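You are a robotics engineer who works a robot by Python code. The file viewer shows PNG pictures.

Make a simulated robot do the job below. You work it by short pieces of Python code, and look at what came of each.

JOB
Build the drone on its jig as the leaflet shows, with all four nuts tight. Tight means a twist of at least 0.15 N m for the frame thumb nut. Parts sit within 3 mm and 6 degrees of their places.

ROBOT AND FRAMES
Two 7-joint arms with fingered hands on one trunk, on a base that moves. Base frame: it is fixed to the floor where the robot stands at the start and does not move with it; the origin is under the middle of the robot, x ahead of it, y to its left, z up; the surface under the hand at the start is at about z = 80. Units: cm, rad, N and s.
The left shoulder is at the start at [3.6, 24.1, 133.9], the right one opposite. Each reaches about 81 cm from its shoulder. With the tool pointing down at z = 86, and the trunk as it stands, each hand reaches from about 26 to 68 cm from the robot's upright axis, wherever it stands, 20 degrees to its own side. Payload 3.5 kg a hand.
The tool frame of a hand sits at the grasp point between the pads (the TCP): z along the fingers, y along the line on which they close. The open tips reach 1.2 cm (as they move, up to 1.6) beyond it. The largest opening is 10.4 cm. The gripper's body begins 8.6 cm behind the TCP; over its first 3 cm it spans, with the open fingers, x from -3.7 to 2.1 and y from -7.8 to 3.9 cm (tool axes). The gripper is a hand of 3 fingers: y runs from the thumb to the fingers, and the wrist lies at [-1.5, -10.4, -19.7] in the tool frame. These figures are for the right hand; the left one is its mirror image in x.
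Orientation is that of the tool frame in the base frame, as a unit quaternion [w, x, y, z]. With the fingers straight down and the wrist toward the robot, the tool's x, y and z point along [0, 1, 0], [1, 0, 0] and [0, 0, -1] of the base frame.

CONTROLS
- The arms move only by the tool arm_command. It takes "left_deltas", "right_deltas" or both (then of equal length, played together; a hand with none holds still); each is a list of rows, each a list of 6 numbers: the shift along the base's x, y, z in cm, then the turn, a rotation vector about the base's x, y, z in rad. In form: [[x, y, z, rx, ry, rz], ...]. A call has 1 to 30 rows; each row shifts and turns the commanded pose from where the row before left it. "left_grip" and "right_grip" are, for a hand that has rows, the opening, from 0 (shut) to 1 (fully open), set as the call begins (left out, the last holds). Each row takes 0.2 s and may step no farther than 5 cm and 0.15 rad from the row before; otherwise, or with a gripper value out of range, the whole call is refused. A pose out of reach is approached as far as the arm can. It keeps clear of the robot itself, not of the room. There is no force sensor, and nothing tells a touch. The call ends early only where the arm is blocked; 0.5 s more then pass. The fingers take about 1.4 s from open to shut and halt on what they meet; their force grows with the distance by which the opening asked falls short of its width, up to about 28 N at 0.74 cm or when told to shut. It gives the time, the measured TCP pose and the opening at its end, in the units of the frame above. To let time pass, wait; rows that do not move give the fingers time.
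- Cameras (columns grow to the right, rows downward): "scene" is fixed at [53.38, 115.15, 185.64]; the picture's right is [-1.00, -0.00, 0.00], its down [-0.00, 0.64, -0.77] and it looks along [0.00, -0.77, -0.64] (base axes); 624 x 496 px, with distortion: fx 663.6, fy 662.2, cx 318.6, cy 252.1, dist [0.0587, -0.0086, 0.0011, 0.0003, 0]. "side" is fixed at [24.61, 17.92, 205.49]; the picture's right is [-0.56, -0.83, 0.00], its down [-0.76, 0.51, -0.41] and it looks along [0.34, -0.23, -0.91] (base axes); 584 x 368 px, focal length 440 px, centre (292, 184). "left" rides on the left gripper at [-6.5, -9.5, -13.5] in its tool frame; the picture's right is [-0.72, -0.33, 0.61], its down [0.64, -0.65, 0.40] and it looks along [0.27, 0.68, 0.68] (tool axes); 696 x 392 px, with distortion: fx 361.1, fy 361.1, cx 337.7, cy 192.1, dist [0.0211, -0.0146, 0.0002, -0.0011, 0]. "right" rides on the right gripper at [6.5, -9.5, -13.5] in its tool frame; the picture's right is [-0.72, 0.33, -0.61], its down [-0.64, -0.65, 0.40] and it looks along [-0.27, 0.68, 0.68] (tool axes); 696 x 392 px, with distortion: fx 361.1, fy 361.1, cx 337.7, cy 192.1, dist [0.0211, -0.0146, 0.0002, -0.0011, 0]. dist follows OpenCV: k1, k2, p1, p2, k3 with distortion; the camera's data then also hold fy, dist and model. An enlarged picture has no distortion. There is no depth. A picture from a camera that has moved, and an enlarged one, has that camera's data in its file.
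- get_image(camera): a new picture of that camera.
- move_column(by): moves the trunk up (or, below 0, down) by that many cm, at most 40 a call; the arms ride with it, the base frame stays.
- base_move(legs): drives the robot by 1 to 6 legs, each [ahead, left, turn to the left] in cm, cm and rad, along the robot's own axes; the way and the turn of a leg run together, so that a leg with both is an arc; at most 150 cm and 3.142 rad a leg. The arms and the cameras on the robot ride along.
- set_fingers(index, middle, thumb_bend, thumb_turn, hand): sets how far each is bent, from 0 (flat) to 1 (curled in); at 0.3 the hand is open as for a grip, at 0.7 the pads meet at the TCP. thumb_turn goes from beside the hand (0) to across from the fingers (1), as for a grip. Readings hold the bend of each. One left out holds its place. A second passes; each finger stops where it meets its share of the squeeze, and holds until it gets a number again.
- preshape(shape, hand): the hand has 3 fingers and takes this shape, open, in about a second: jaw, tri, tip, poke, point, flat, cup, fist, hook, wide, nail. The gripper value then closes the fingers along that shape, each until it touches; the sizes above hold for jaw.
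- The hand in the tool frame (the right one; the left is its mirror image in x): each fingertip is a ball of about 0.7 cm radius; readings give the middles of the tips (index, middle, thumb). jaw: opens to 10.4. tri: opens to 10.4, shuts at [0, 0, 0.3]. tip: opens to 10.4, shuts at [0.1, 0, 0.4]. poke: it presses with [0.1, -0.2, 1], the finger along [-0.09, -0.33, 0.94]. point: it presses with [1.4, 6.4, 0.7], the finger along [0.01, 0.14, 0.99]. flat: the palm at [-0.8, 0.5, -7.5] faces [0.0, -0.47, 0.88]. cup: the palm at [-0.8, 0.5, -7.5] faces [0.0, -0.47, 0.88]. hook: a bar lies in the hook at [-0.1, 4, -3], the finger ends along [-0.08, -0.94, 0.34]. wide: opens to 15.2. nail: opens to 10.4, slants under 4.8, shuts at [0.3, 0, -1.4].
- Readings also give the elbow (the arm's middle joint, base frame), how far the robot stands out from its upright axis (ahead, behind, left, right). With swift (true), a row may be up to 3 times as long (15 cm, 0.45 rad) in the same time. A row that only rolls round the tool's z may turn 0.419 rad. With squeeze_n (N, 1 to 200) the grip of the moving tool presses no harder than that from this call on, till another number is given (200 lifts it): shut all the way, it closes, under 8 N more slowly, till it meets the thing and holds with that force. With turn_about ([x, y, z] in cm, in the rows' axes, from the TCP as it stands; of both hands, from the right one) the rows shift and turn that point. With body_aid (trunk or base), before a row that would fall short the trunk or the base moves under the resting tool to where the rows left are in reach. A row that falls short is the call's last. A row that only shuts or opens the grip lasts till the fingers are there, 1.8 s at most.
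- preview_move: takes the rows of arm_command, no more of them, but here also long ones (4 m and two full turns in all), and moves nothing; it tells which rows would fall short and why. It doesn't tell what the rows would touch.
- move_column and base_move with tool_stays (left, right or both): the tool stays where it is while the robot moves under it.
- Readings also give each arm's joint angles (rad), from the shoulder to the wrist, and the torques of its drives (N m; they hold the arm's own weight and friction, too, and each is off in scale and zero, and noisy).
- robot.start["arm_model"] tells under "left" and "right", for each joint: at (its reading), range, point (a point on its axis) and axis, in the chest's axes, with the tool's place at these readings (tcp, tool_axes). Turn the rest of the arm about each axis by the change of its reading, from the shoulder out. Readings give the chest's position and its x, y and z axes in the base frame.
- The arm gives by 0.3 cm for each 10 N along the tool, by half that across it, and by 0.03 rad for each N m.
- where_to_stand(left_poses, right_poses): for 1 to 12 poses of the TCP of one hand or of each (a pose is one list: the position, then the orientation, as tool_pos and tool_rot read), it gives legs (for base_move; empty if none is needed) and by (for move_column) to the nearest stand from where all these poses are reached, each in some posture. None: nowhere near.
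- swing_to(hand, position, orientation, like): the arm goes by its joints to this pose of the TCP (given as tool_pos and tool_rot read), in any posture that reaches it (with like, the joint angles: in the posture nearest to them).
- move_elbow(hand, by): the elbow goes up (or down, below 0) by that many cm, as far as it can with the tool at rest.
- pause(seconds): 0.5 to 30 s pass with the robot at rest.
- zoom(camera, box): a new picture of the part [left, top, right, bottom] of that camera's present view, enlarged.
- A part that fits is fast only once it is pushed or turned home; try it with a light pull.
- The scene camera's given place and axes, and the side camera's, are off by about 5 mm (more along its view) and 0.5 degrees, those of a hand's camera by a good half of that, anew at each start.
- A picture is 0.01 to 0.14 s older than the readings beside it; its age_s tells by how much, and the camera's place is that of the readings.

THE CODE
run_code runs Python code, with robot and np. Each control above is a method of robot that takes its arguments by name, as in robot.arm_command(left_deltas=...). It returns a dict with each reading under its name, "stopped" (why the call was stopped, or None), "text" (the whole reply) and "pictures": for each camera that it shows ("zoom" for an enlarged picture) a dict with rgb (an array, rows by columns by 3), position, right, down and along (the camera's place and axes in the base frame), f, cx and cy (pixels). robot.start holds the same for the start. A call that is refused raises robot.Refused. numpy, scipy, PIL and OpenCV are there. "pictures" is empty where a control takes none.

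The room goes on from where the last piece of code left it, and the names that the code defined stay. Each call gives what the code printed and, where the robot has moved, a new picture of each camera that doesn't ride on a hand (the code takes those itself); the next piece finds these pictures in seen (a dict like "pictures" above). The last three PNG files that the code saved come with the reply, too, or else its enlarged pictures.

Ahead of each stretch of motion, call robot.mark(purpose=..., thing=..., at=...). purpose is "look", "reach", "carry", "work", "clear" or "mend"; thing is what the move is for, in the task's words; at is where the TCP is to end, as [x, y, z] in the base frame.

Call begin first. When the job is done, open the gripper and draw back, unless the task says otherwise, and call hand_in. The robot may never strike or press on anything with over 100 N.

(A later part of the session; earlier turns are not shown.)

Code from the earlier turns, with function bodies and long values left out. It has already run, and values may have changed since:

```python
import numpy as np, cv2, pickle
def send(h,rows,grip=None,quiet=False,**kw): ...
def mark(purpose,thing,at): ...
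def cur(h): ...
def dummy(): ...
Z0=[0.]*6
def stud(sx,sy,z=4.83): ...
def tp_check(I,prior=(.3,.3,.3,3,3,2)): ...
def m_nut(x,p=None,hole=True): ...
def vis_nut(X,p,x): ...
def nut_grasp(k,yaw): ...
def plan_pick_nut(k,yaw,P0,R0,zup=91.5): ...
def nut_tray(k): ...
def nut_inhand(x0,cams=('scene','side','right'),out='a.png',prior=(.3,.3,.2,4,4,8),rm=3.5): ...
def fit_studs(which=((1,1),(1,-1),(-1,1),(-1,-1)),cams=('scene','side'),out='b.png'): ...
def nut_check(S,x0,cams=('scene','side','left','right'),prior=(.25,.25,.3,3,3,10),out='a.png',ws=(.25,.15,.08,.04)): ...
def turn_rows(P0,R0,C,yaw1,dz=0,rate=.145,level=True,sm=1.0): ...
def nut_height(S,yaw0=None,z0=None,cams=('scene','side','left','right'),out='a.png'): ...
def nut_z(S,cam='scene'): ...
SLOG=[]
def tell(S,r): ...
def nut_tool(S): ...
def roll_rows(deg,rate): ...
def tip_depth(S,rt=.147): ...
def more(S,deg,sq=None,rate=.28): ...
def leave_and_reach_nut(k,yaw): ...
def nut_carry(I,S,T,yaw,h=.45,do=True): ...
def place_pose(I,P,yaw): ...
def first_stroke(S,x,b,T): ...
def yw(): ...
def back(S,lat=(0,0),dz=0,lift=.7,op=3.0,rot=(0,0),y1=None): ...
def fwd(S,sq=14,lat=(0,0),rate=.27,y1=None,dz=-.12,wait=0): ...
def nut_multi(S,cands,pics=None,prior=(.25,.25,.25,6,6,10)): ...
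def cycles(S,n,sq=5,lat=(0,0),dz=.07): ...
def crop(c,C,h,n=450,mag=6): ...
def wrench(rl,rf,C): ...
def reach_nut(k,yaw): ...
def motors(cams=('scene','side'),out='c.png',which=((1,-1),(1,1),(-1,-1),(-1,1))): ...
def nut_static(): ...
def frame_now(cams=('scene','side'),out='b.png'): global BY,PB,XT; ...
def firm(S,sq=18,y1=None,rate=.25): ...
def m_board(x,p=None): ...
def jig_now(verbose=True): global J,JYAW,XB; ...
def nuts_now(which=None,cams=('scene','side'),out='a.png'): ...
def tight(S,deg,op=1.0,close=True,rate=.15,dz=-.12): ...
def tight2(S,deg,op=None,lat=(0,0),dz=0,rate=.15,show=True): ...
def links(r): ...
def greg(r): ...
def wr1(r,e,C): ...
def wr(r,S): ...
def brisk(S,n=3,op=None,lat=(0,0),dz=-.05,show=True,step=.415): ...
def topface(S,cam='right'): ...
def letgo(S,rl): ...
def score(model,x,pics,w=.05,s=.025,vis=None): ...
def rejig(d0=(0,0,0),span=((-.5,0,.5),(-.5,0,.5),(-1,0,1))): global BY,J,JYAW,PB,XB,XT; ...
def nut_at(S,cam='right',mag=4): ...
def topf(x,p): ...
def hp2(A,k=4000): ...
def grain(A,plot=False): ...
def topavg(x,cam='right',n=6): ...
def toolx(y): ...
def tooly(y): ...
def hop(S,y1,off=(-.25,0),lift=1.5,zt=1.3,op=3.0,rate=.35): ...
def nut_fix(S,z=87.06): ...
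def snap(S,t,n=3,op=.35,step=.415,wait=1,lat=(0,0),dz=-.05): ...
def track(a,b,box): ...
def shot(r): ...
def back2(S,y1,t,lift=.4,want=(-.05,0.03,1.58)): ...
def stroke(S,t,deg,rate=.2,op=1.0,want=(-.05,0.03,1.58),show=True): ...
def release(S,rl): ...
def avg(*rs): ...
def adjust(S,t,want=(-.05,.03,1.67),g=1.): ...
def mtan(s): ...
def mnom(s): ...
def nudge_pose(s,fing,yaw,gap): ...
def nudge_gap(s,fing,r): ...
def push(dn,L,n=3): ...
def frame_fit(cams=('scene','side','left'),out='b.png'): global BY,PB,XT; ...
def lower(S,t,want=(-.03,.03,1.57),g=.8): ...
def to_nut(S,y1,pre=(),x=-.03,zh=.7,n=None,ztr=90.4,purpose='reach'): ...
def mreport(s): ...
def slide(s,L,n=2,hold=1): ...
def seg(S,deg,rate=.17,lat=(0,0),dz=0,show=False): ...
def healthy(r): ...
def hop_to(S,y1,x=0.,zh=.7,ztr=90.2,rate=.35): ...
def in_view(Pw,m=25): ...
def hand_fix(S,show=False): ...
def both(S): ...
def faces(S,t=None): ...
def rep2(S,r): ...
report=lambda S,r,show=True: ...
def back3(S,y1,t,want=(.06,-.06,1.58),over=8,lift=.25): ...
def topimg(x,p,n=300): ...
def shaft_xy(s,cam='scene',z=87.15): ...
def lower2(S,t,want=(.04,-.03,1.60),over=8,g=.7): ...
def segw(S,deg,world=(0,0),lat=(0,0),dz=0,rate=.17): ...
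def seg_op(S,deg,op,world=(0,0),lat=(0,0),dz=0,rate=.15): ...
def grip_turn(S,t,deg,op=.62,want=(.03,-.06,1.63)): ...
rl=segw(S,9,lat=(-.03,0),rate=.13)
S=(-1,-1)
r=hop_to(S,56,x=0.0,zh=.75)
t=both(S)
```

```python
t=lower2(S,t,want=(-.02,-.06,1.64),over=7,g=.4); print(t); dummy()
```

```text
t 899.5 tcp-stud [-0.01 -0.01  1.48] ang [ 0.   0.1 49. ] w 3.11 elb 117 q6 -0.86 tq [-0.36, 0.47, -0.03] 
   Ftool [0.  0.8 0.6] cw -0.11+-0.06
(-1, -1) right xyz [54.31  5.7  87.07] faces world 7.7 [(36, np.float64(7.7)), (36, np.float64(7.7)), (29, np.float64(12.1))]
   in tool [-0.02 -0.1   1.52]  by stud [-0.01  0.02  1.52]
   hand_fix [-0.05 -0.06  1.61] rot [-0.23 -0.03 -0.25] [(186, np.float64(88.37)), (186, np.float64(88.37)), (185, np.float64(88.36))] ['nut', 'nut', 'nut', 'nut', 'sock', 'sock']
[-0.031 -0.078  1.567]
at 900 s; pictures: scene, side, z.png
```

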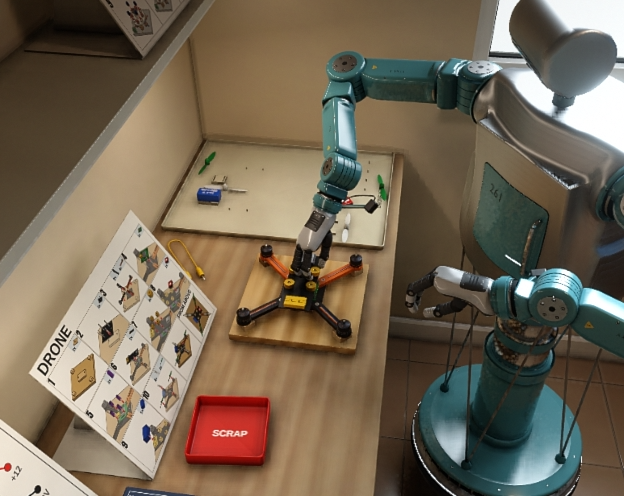

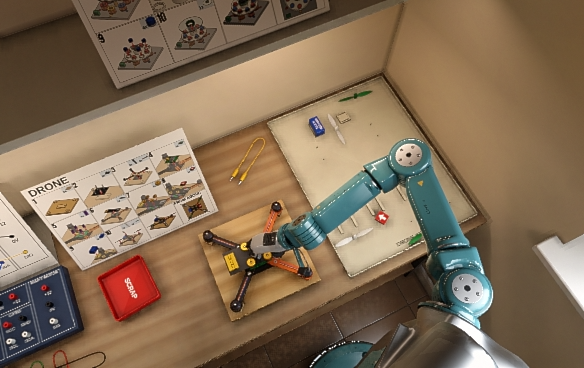

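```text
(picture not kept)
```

```python
mark('work','frame thumb nut',list(cur('right')[0]))
rl=stroke(S,np.array([-.03,-.08,1.57]),22,rate=.15,op=.62,want=(-.02,-.07,1.65))
```

```text
t 901.9 tcp-stud [ 0.02 -0.23  1.36] ang [-0.   0.2 27.2] w 1.2 elb 115 q6 -1.20 tq [-1.05, 0.79, 0.18] 
   tips [[1.0, 1.33, 0.34], [-1.04, 0.96, 0.2], [-0.39, -1.37, 0.29]]
   Ftool [ 2.2  1.7 -3.9] cw -0.04+-0.06
   hand_fix [0.01 0.21 1.75] rot [ 0.15 -0.28  0.53] [(184, np.float64(88.11)), (185, np.float64(88.11)), (160, np.float64(88.31))] ['nut', 'nut', 'nut', 'nut', 'sock', 'sock']
   faces 14.1 [(7, np.float64(28.8)), (11, np.float64(14.1)), (7, np.float64(7.6)), (6, np.float64(0.8))]
at 902 s; pictures: scene, side, a.png
```

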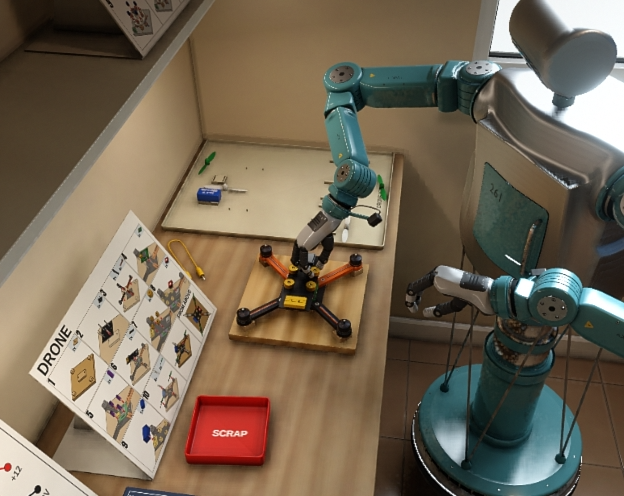

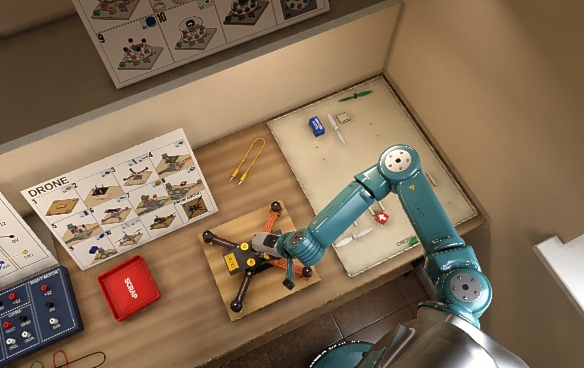

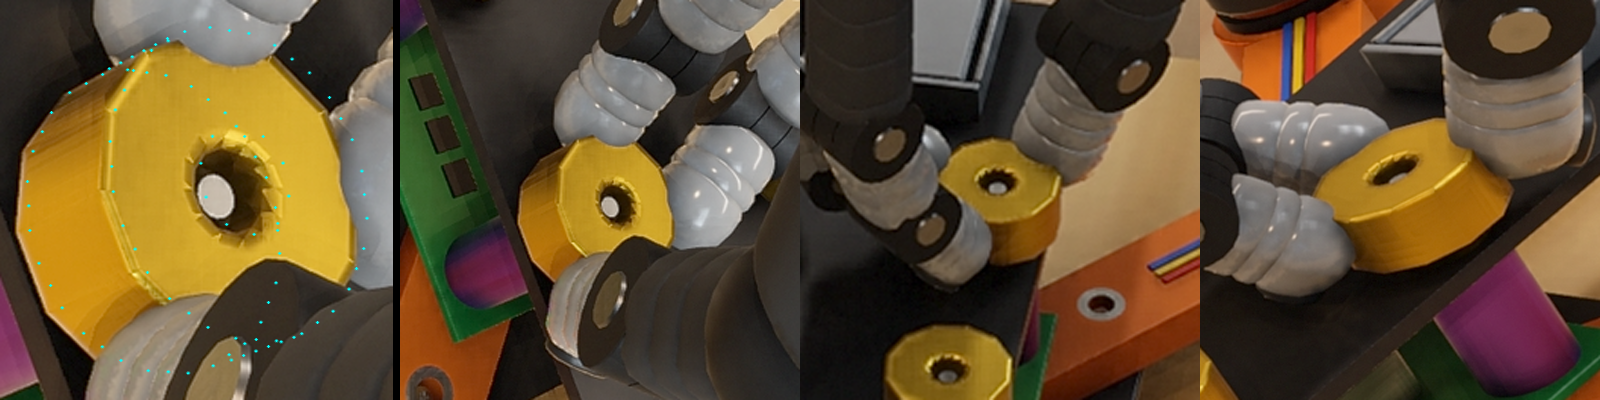

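```python
rl=segw(S,11,lat=(.03,0),rate=.15)
```

```text
t 902.8 tcp-stud [-0.04 -0.15  1.41] ang [-0.1  0.1 16.5] w 1.3 elb 115 q6 -1.36 tq [-1.43, 0.25, 0.29] 
   tips [[0.58, 1.39, 0.39], [-1.04, 0.96, 0.2], [-0.33, -1.41, 0.2]]
   Ftool [ 1.8  4.  -2.3] cw 0.13+-0.06
   hand_fix [0.04 0.06 1.59] rot [-0.21 -0.18  0.09] [(220, np.float64(88.32)), (220, np.float64(88.32)), (206, np.float64(88.33))] ['nut', 'nut', 'nut', 'nut', 'sock', 'sock']
   faces 22.4 [(23, np.float64(23.7)), (21, np.float64(5.1)), (23, np.float64(22.4)), (23, np.float64(24.2))]
at 903 s; pictures: scene, side, a.png
```

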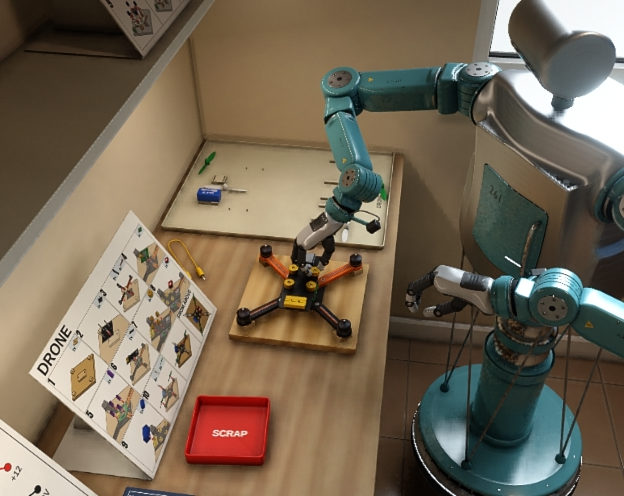

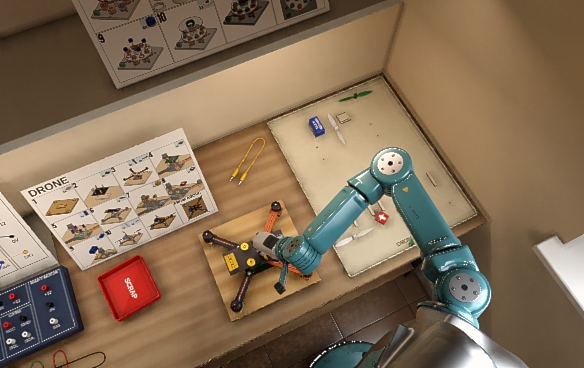

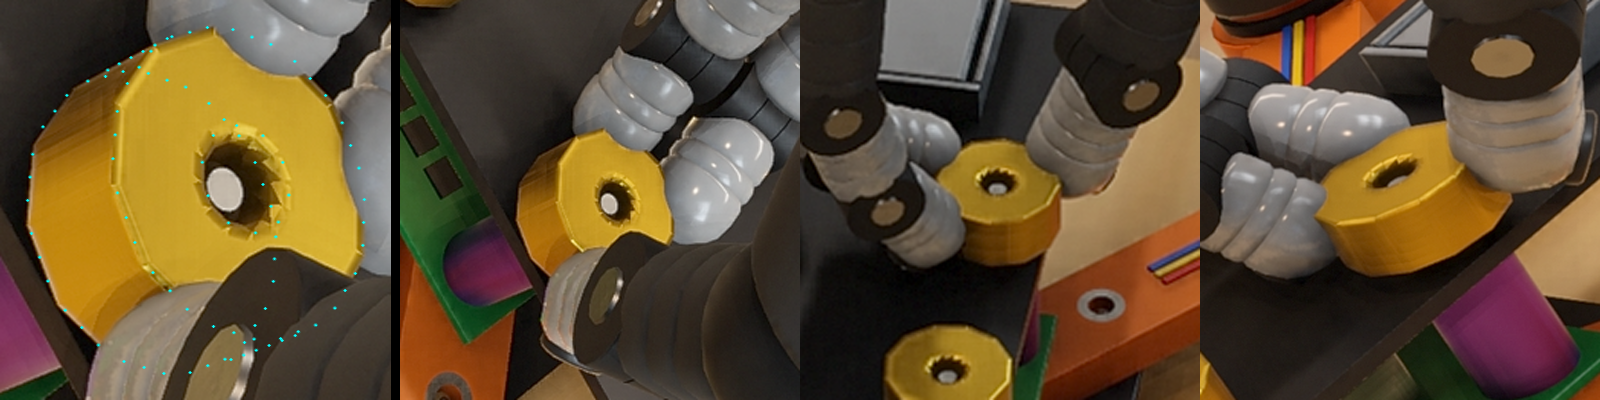

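```python
rl=segw(S,11,lat=(0,0),rate=.15)
```

```text
t 903.8 tcp-stud [-0.01 -0.11  1.44] ang [0.1 0.2 5.3] w 1.27 elb 114 q6 -1.52 tq [-1.81, 0.36, 0.38] 
   tips [[0.58, 1.39, 0.39], [-1.04, 0.96, 0.2], [-0.23, -1.49, 0.15]]
   Ftool [ 3.7  4.8 -1.8] cw 0.13+-0.06
   hand_fix [0.05 0.04 1.57] rot [-0.19 -0.26  0.07] [(193, np.float64(88.37)), (190, np.float64(88.36)), (190, np.float64(88.36))] ['nut', 'nut', 'nut', 'nut', 'sock', 'sock']
   faces 13.0 [(20, np.float64(10.9)), (20, np.float64(13.9)), (21, np.float64(14.0)), (22, np.float64(13.0))]
at 904 s; pictures: scene, side, a.png
```

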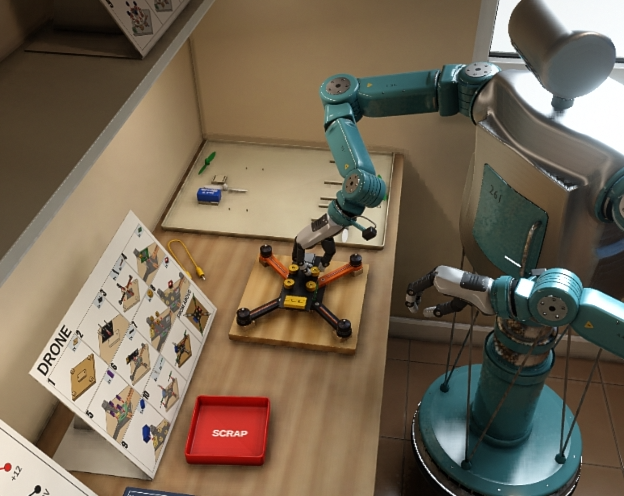

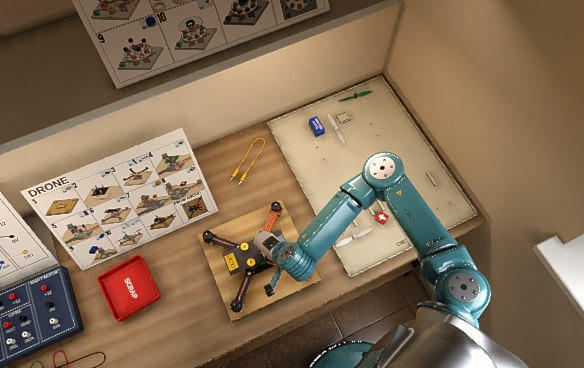

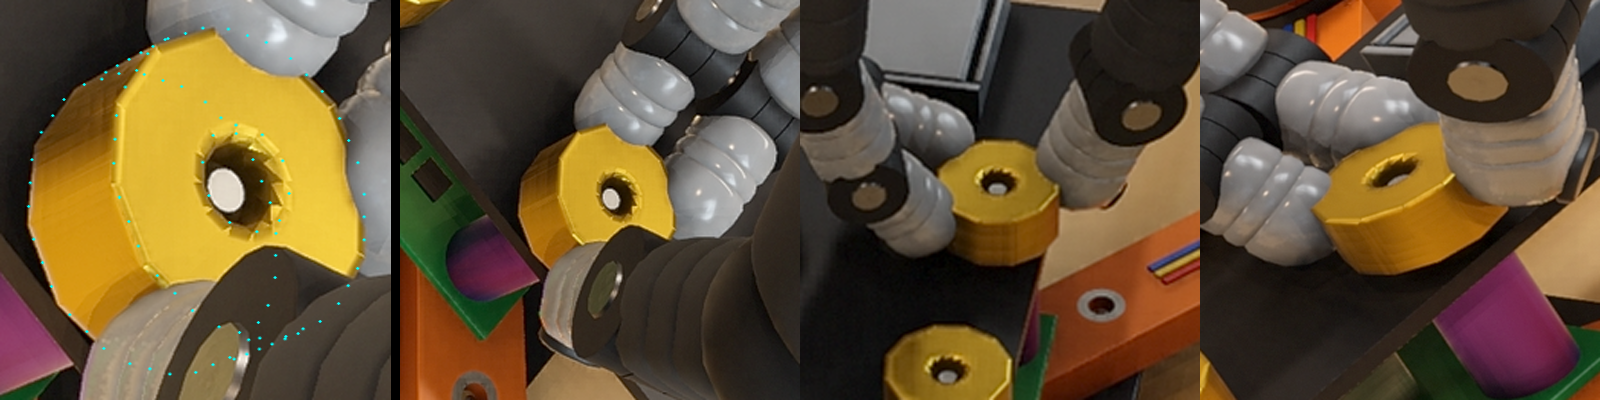

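```python
rl=segw(S,12,lat=(-.07,-.1),rate=.15)
```

```text
t 904.9 tcp-stud [-0.15 -0.03  1.47] ang [-0.1  0.2 -6.5] w 1.27 elb 114 q6 -1.67 tq [-1.47, 0.26, 0.33] 
   tips [[0.58, 1.39, 0.39], [-1.04, 0.96, 0.2], [-0.2, -1.56, 0.13]]
   Ftool [ 3.8  2.3 -2.2] cw 0.11+-0.06
   hand_fix [0.07 0.07 1.58] rot [-0.23 -0.13 -0.22] [(195, np.float64(88.39)), (196, np.float64(88.39)), (193, np.float64(88.4))] ['nut', 'nut', 'nut', 'nut', 'sock', 'sock']
   faces 2.2 [(18, np.float64(0.0)), (20, np.float64(2.2)), (18, np.float64(20.8)), (19, np.float64(3.9))]
at 905 s; pictures: scene, side, a.png
```

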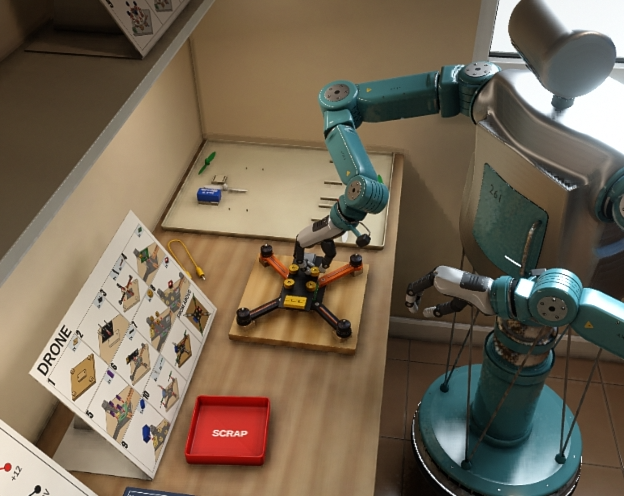

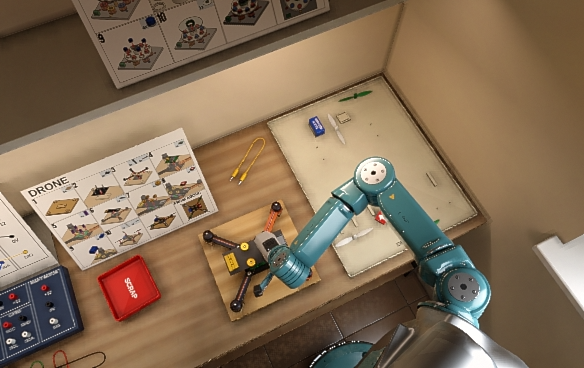

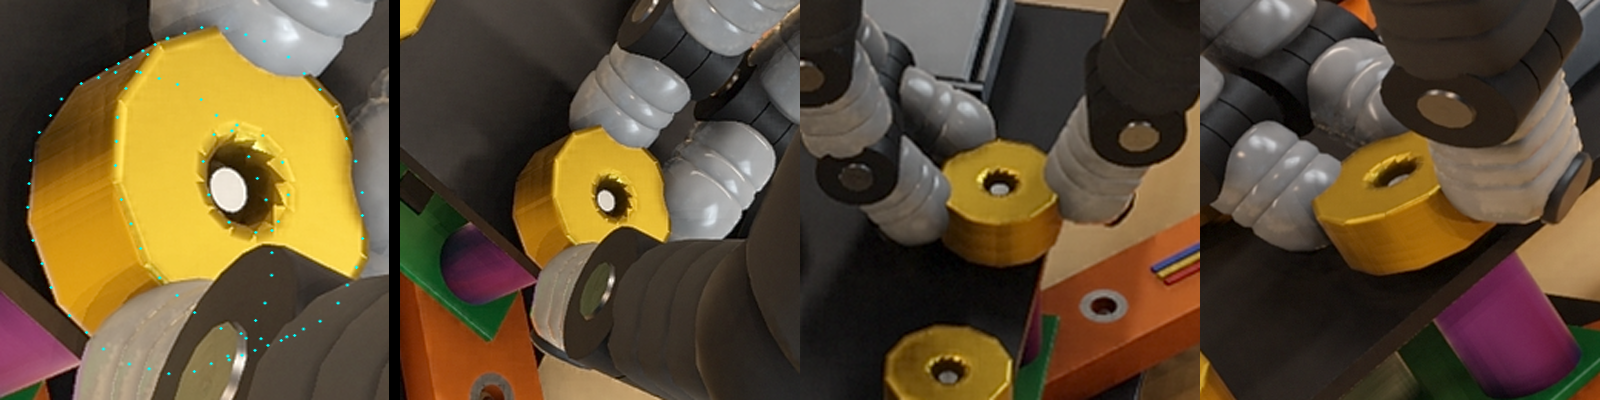

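```python
rl=segw(S,12,lat=(-.1,-.08),rate=.15)
```

```text
t 905.8 tcp-stud [-0.16 -0.09  1.44] ang [ -0.    0.1 -18.4] w 1.24 elb 113 q6 -1.80 tq [-1.39, 0.1, 0.41] 
   tips [[0.58, 1.39, 0.39], [-1.18, 0.98, 0.21], [-0.11, -1.47, 0.2]]
   Ftool [ 4.3  3.  -0. ] cw 0.21+-0.06
   hand_fix [0.1  0.06 1.57] rot [-0.24 -0.12 -0.46] [(185, np.float64(88.33)), (186, np.float64(88.34)), (194, np.float64(88.37))] ['nut', 'nut', 'nut', 'nut', 'sock', 'sock']
   faces 12.8 [(20, np.float64(13.9)), (19, np.float64(18.0)), (18, np.float64(18.8)), (20, np.float64(12.8))]
at 906 s; pictures: scene, side, a.png
```

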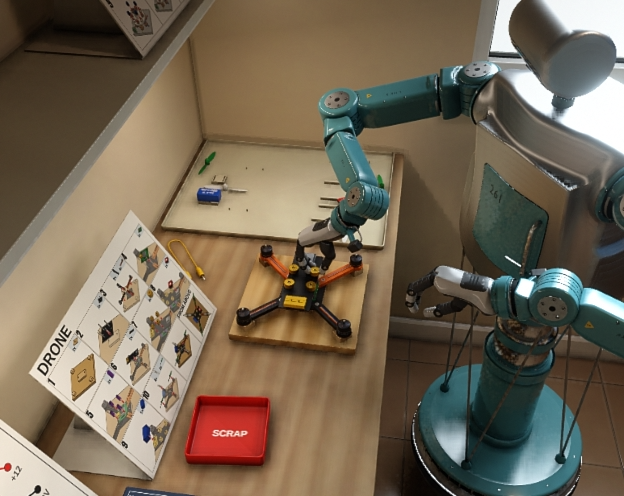

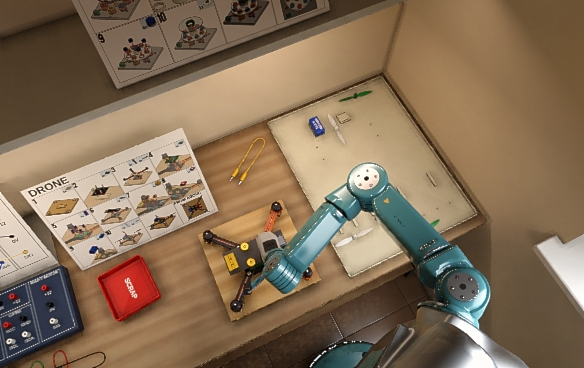

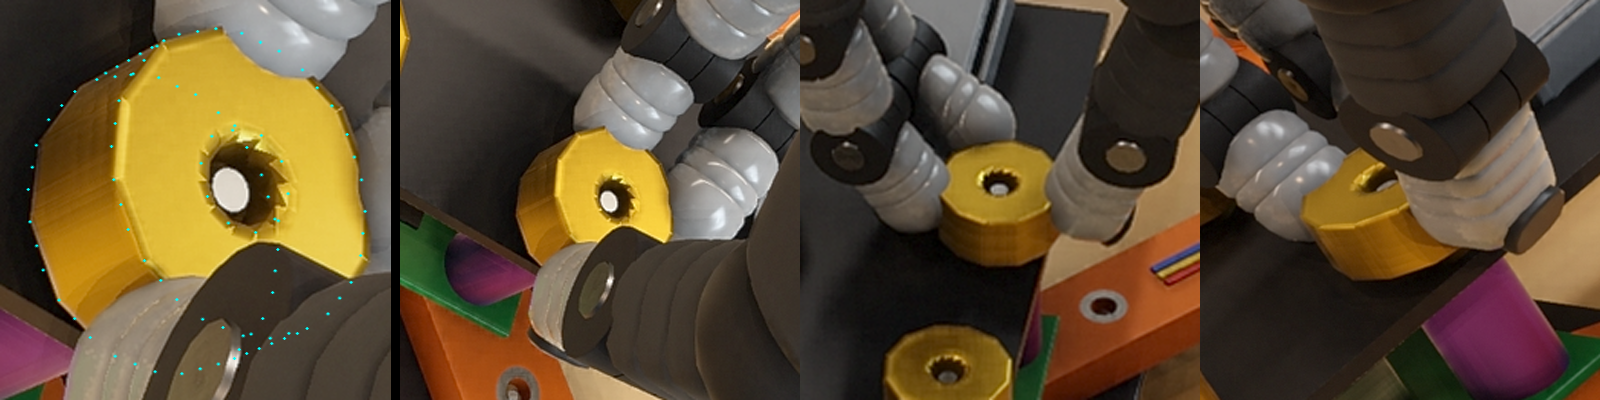

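```python
rl=segw(S,9,lat=(-.06,-.06),rate=.13)
```

```text
t 906.7 tcp-stud [-0.2  -0.08  1.48] ang [  0.1  -0.  -27.4] w 1.23 elb 113 q6 -1.87 tq [-1.09, -0.18, 0.36] 
   tips [[0.65, 1.52, 0.4], [-1.18, 0.98, 0.21], [-0.11, -1.4, 0.17]]
   Ftool [ 2.9  0.9 -2.4] cw 0.21+-0.06
   hand_fix [0.13 0.13 1.62] rot [-0.26 -0.16 -0.32] [(210, np.float64(88.32)), (217, np.float64(88.34)), (218, np.float64(88.36))] ['nut', 'nut', 'nut', 'nut', 'sock', 'sock']
   faces 22.6 [(19, np.float64(5.6)), (18, np.float64(10.4)), (18, np.float64(5.6)), (20, np.float64(22.6))]
at 907 s; pictures: scene, side, a.png
```

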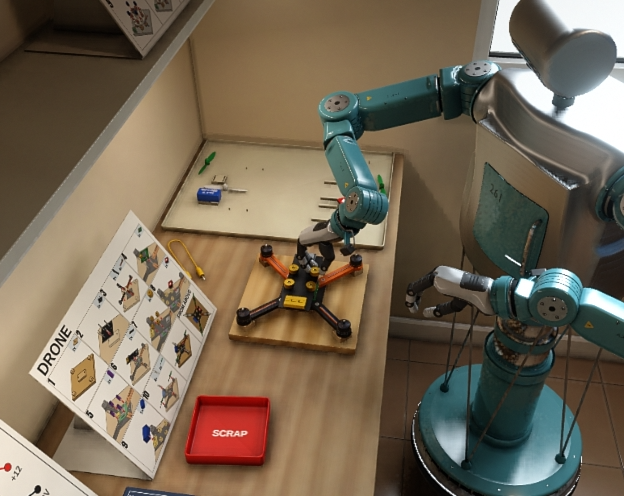

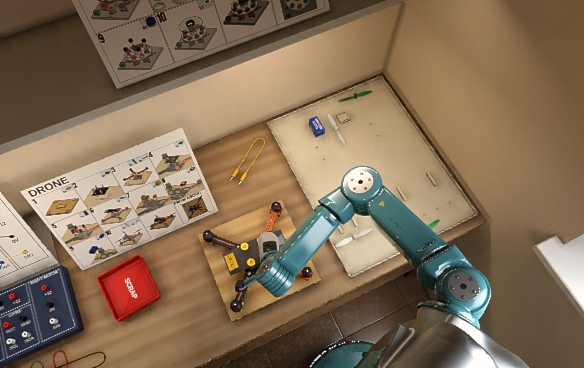

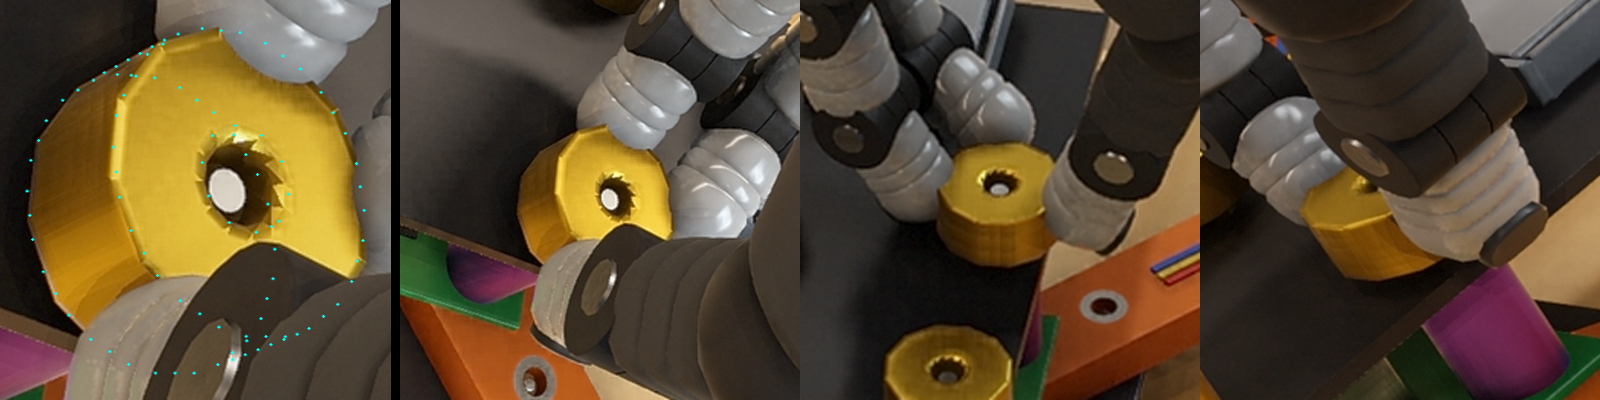

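```python
mark('clear','frame thumb nut',list(cur('right')[0]))
r=send('right',[Z0],grip=3.0/10.4,quiet=True); SLOG.append(('open',S,r)); wrench(rl,r,np.r_[stud(*S)[:2],88.3]); wr(r,S); print(r['right_width'])
frame_fit(('scene','side'),out=None); t=both(S)
S=(-1,1); r=hop_to(S,61,x=0.0,zh=.75); t=both(S); print(t); dummy()
```

```text
dtau [ 2.16 -0.08  1.06 -0.97 -0.65  0.14  0.34] F [2.7 2.1 1.5] twist cw 0.274 +- 0.076 res [ 1.  -0.3 -0.2 -0.9  0.7  0.2 -0.1]
   Ftool [-0.1 -0.5 -1. ] cw -0.06+-0.06
3.04
[(81, array([ 57.17,   7.75, -10.11])), (81, array([ 57.17,   7.75, -10.05])), (82, array([ 57.17,   7.75, -10.  ]))]
plate vs jig [-0.    0.12  0.02  0.    0.   -0.62]
(-1, -1) right xyz [54.37  5.76 87.08] faces world 8.0 [(33, np.float64(8.0)), (33, np.float64(8.0)), (24, np.float64(16.3))]
   in tool [0.03 0.11 1.68]  by stud [0.09 0.1  1.68]
   hand_fix [0.02 0.11 1.73] rot [-0.32 -0.12 -0.24] [(217, np.float64(88.38)), (226, np.float64(88.4)), (229, np.float64(88.41))] ['nut', 'nut', 'nut', 'nut', 'sock', 'sock']
t 910.5 tcp-stud [-0.29 -0.07  2.35] ang [ 0.2  0.2 60.9] w 3.0 elb 118 q6 -0.73 tq [-0.26, 0.53, 0.09] 
(-1, 1) right xyz [55.34 10.6  86.85] faces world 12.1 [(26, np.float64(10.3)), (31, np.float64(12.1)), (31, np.float64(12.3))]
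   in tool [-0.2   0.16  2.38]  by stud [-0.23  0.2   2.38]
   hand_fix [-0.38  0.41  2.79] rot [ 0.04 -0.09 -0.38] [(85, np.float64(88.05)), (78, np.float64(88.45)), (82, np.float64(88.47))] ['nut', 'nut', 'sock']
[-0.29   0.285  2.584]
at 911 s; pictures: scene, side, z.png
```

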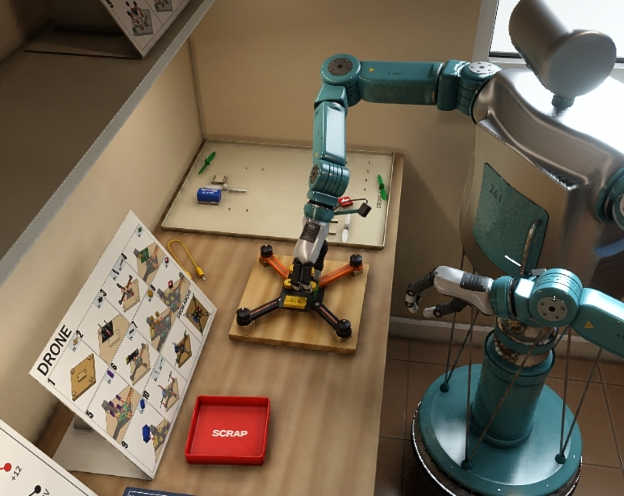

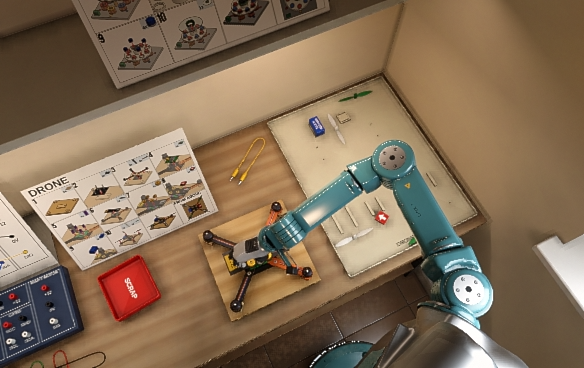

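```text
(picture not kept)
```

```python
t=lower2(S,np.array([-.21,.18,2.40]),want=(-.02,-.05,1.65),over=7,g=.65); print(t); dummy()
```

```text
t 911.4 tcp-stud [ 0.05 -0.06  1.5 ] ang [-0.1  0.2 53.8] w 3.0 elb 117 q6 -0.81 tq [-0.19, 0.34, 0.05] 
   Ftool [-0.4 -0.4 -0.8] cw 0.02+-0.06
(-1, 1) right xyz [55.11 10.4  87.14] faces world 12.2 [(31, np.float64(11.1)), (37, np.float64(12.1)), (38, np.float64(12.2))]
   in tool [ 0.05 -0.1   1.54]  by stud [0.07 0.02 1.54]
   hand_fix [-0.04  0.02  1.7 ] rot [-0.11  0.23  0.11] [(74, np.float64(88.3)), (75, np.float64(88.3)), (71, np.float64(88.45))] ['nut', 'nut', 'sock']
[ 0.006 -0.042  1.617]
at 911 s; pictures: scene, side, z.png
```

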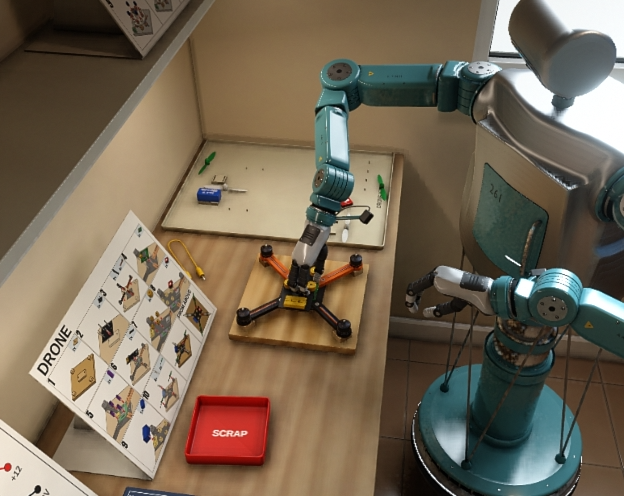

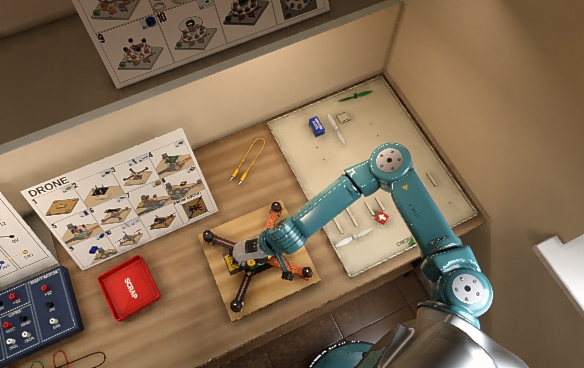

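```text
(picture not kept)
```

```python
mark('work','frame thumb nut',list(cur('right')[0]))
rl=stroke(S,np.array([.02,-.06,1.60]),22,rate=.15,op=.62,want=(-.04,-.06,1.65))
```

```text
t 913.9 tcp-stud [-0.   -0.09  1.49] ang [ 0.1  0.1 31.9] w 1.21 elb 116 q6 -1.13 tq [-0.53, 0.86, 0.15] 
   tips [[0.89, 1.14, 0.44], [-0.92, 0.91, 0.26], [-0.24, -1.51, 0.21]]
   Ftool [ 2.6  0.6 -1.7] cw -0.05+-0.06
   hand_fix [ 0.04 -0.05  1.63] rot [ 0.02 -0.28 -0.11] [(121, np.float64(88.36)), (119, np.float64(88.35)), (113, np.float64(88.53))] ['nut', 'nut', 'nut', 'nut', 'sock']
   faces 8.0 [(23, np.float64(8.0)), (23, np.float64(7.5)), (23, np.float64(8.1)), (19, np.float64(28.1))]
at 914 s; pictures: scene, side, a.png
```

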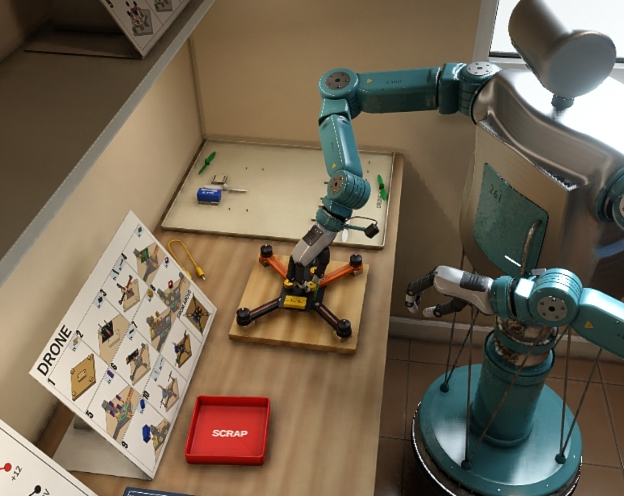

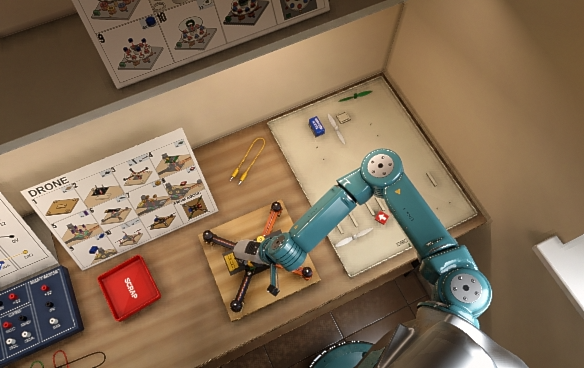

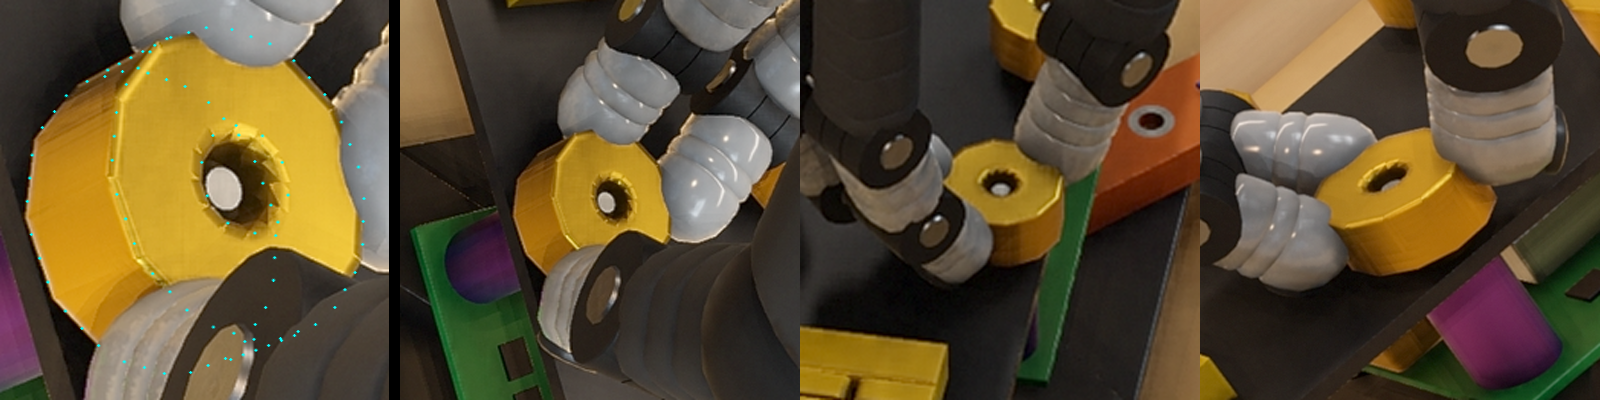

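```python
rl=segw(S,12,lat=(0,0),world=(0,-.02),rate=.15)
```

```text
t 914.9 tcp-stud [ 0.04 -0.11  1.51] ang [-0.1  0.2 19.8] w 1.22 elb 115 q6 -1.32 tq [-1.11, 0.52, 0.3] 
   tips [[0.99, 1.24, 0.35], [-1.03, 0.78, 0.09], [-0.36, -1.48, 0.23]]
   Ftool [ 2.6  2.5 -1.3] cw 0.11+-0.06
   hand_fix [ 0.15 -0.03  1.57] rot [-0.3   0.03 -0.37] [(112, np.float64(88.43)), (113, np.float64(88.43)), (113, np.float64(88.43))] ['nut', 'nut', 'nut', 'nut', 'sock']
   faces 7.2 [(25, np.float64(6.5)), (25, np.float64(7.1)), (25, np.float64(7.2)), (19, np.float64(28.5))]
at 915 s; pictures: scene, side, a.png
```

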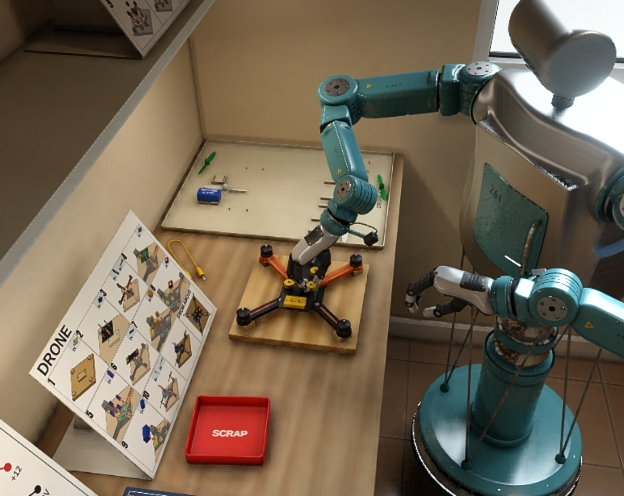

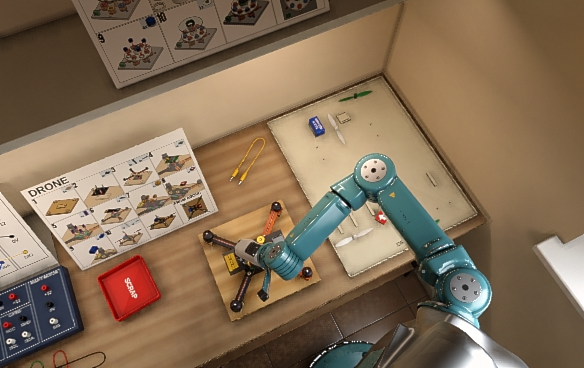

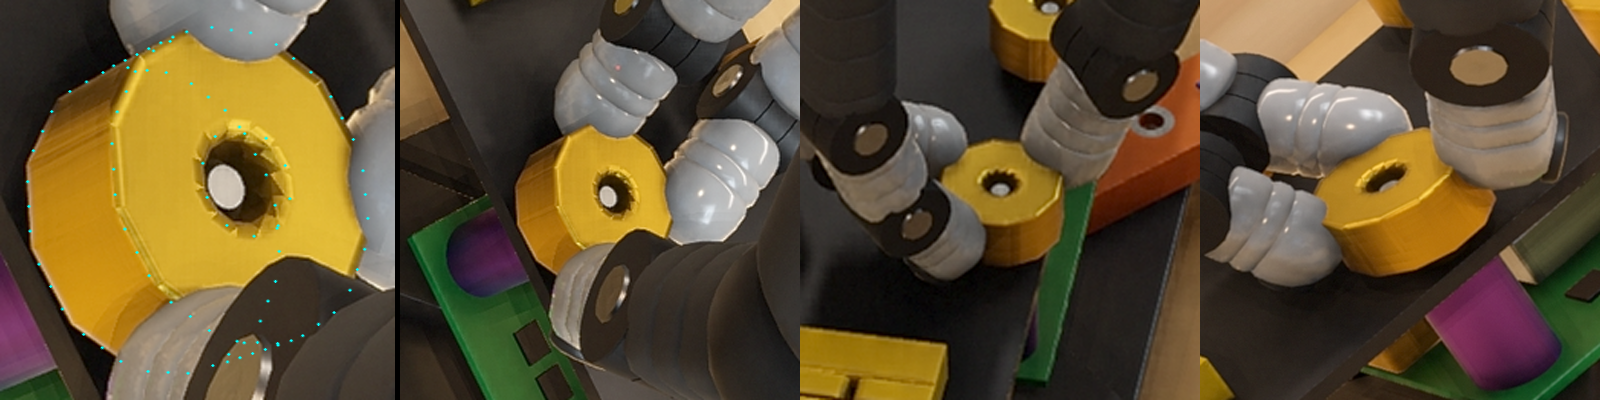

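```python
rl=segw(S,10,lat=(.04,0),world=(0,-.02),rate=.15)
```

```text
t 916.0 tcp-stud [0.37 0.25 1.45] ang [ 0.1 -0.1  9.7] w 1.25 elb 115 q6 -1.44 tq [1.02, -0.43, -0.1] 
   tips [[0.57, 0.78, 0.23], [-1.14, 0.93, 0.24], [1.41, -0.03, -0.4]]
   Ftool [-3.1 -8.  -1.9] cw 0.06+-0.06
   hand_fix [-0.26 -0.72  1.44] rot [ 0.2  -0.46  0.78] [(104, np.float64(88.51)), (81, np.float64(88.36)), (68, np.float64(88.54))] ['nut', 'nut', 'nut', 'nut', 'sock']
   faces 27.1 [(21, np.float64(27.2)), (20, np.float64(27.3)), (19, np.float64(26.7)), (21, np.float64(27.1))]
at 916 s; pictures: scene, side, a.png
```

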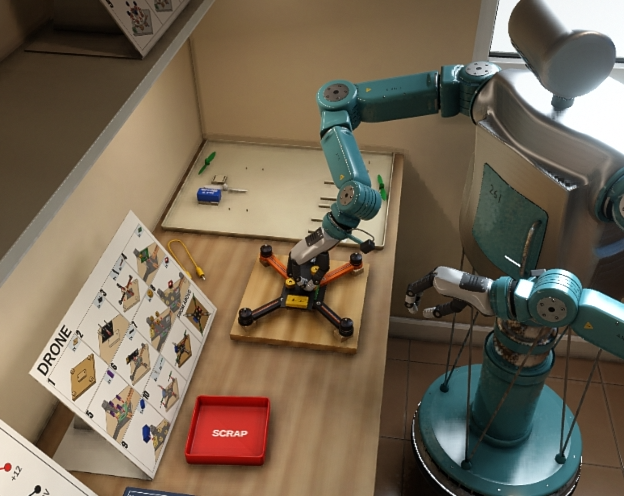

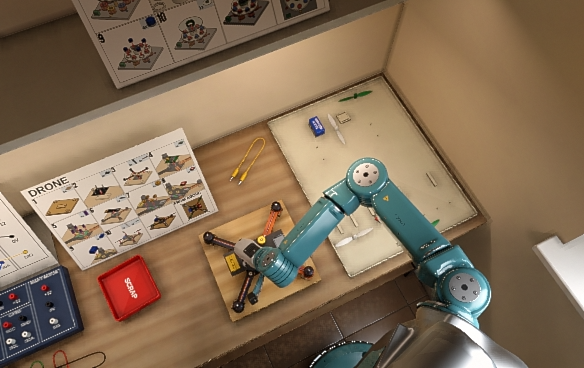

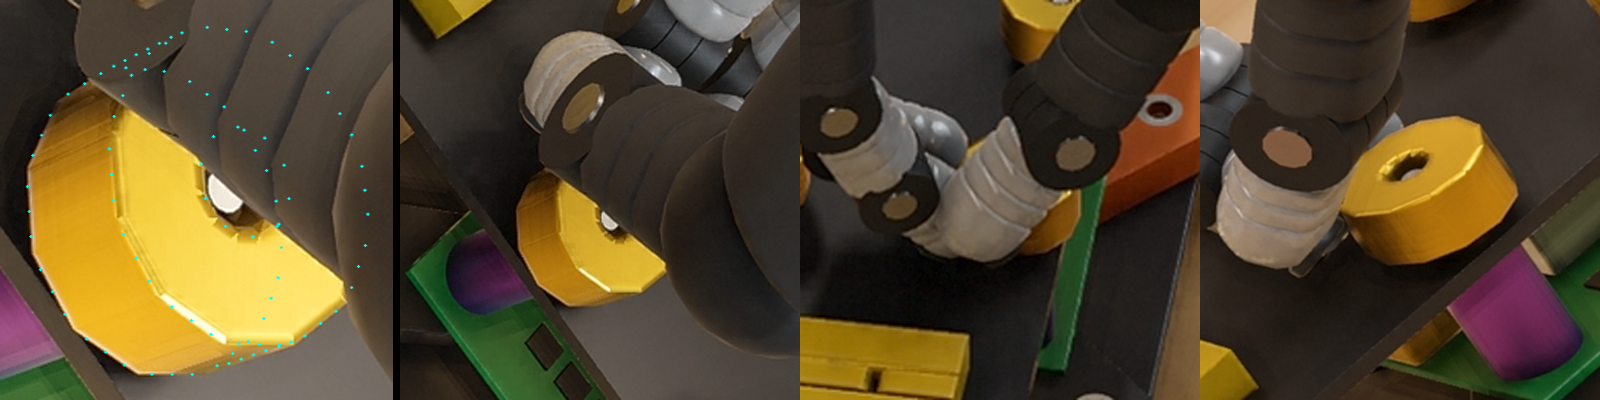

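```python
P,R=cur('right'); l=R@np.r_[.1,.35,0]
mark('mend','frame thumb nut',list(P+[l[0],l[1],1.6]))
r=send('right',[[float(l[0]),float(l[1]),.3,0,0,0],[0,0,1.3,0,0,0]],quiet=True); tell(S,r)
pics=rejig(span=((-.5,-.2),(-.2,.1),(-.5,.5))); frame_fit(('scene','side'),out=None)
S=(1,1); r=hop_to(S,60,x=0.0,zh=.75); frame_fit(('scene','side'),out='b.png'); t=both(S); print(t); M=motors()
```

```text
t 917.1 tcp-stud [0.31 0.45 3.11] ang [0.1 0.1 9.9] w 0.77 elb 115 q6 -1.46 tq [-0.46, 0.01, -0.01] 
[(167, array([56.97,  7.53, -9.09])), (166, array([56.97,  7.53, -9.09])), (165, array([56.97,  7.53, -9.09]))]
jig moved in all [-0.61 -0.56] -0.69
[(55, array([57.  ,  7.59, -9.81])), (58, array([56.97,  7.56, -9.02])), (64, array([56.97,  7.56, -8.85]))]
plate vs jig [-0.04  0.03  0.02  0.    0.    0.19]
t 919.0 tcp-stud [ 0.08 -0.3   2.46] ang [-0.1  0.2 60. ] w 3.16 elb 117 q6 -0.70 tq [-0.17, 0.46, 0.1] 
[(83, array([56.95,  7.53, -8.91])), (83, array([56.96,  7.54, -8.82])), (86, array([56.95,  7.54, -8.79]))]
plate vs jig [-0.05  0.01  0.02  0.    0.    0.25]
(1, 1) right xyz [59.62  9.52 87.06] faces world 5.6 [(35, np.float64(4.2)), (35, np.float64(5.6)), (31, np.float64(19.9))]
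   in tool [0.27 0.14 2.5 ]  by stud [0.22 0.2  2.5 ]
   hand_fix [0.23 0.18 2.61] rot [ 0.01 -0.33 -0.09] [(161, np.float64(88.35)), (162, np.float64(88.35)), (162, np.float64(88.35))] ['nut', 'nut', 'nut', 'nut', 'sock']
[0.249 0.159 2.554]
(1, -1) [65.91 -4.64 84.27] vs jig: ccw 0.06 radial 0.08 | vs plate: ccw 0.03 radial 0.12 40
(1, 1) [69.03 16.46 84.35] vs jig: ccw 0.16 radial -0.02 | vs plate: ccw 0.06 radial 0.01 94
(-1, -1) [44.93 -1.4  84.36] vs jig: ccw 0.14 radial 0.01 | vs plate: ccw 0.11 radial -0.02 94
(-1, 1) [47.9  19.49 84.33] vs jig: ccw 0.35 radial 0.02 | vs plate: ccw 0.25 radial -0.02 87
at 919 s; pictures: scene, side, b.png, c.png
```

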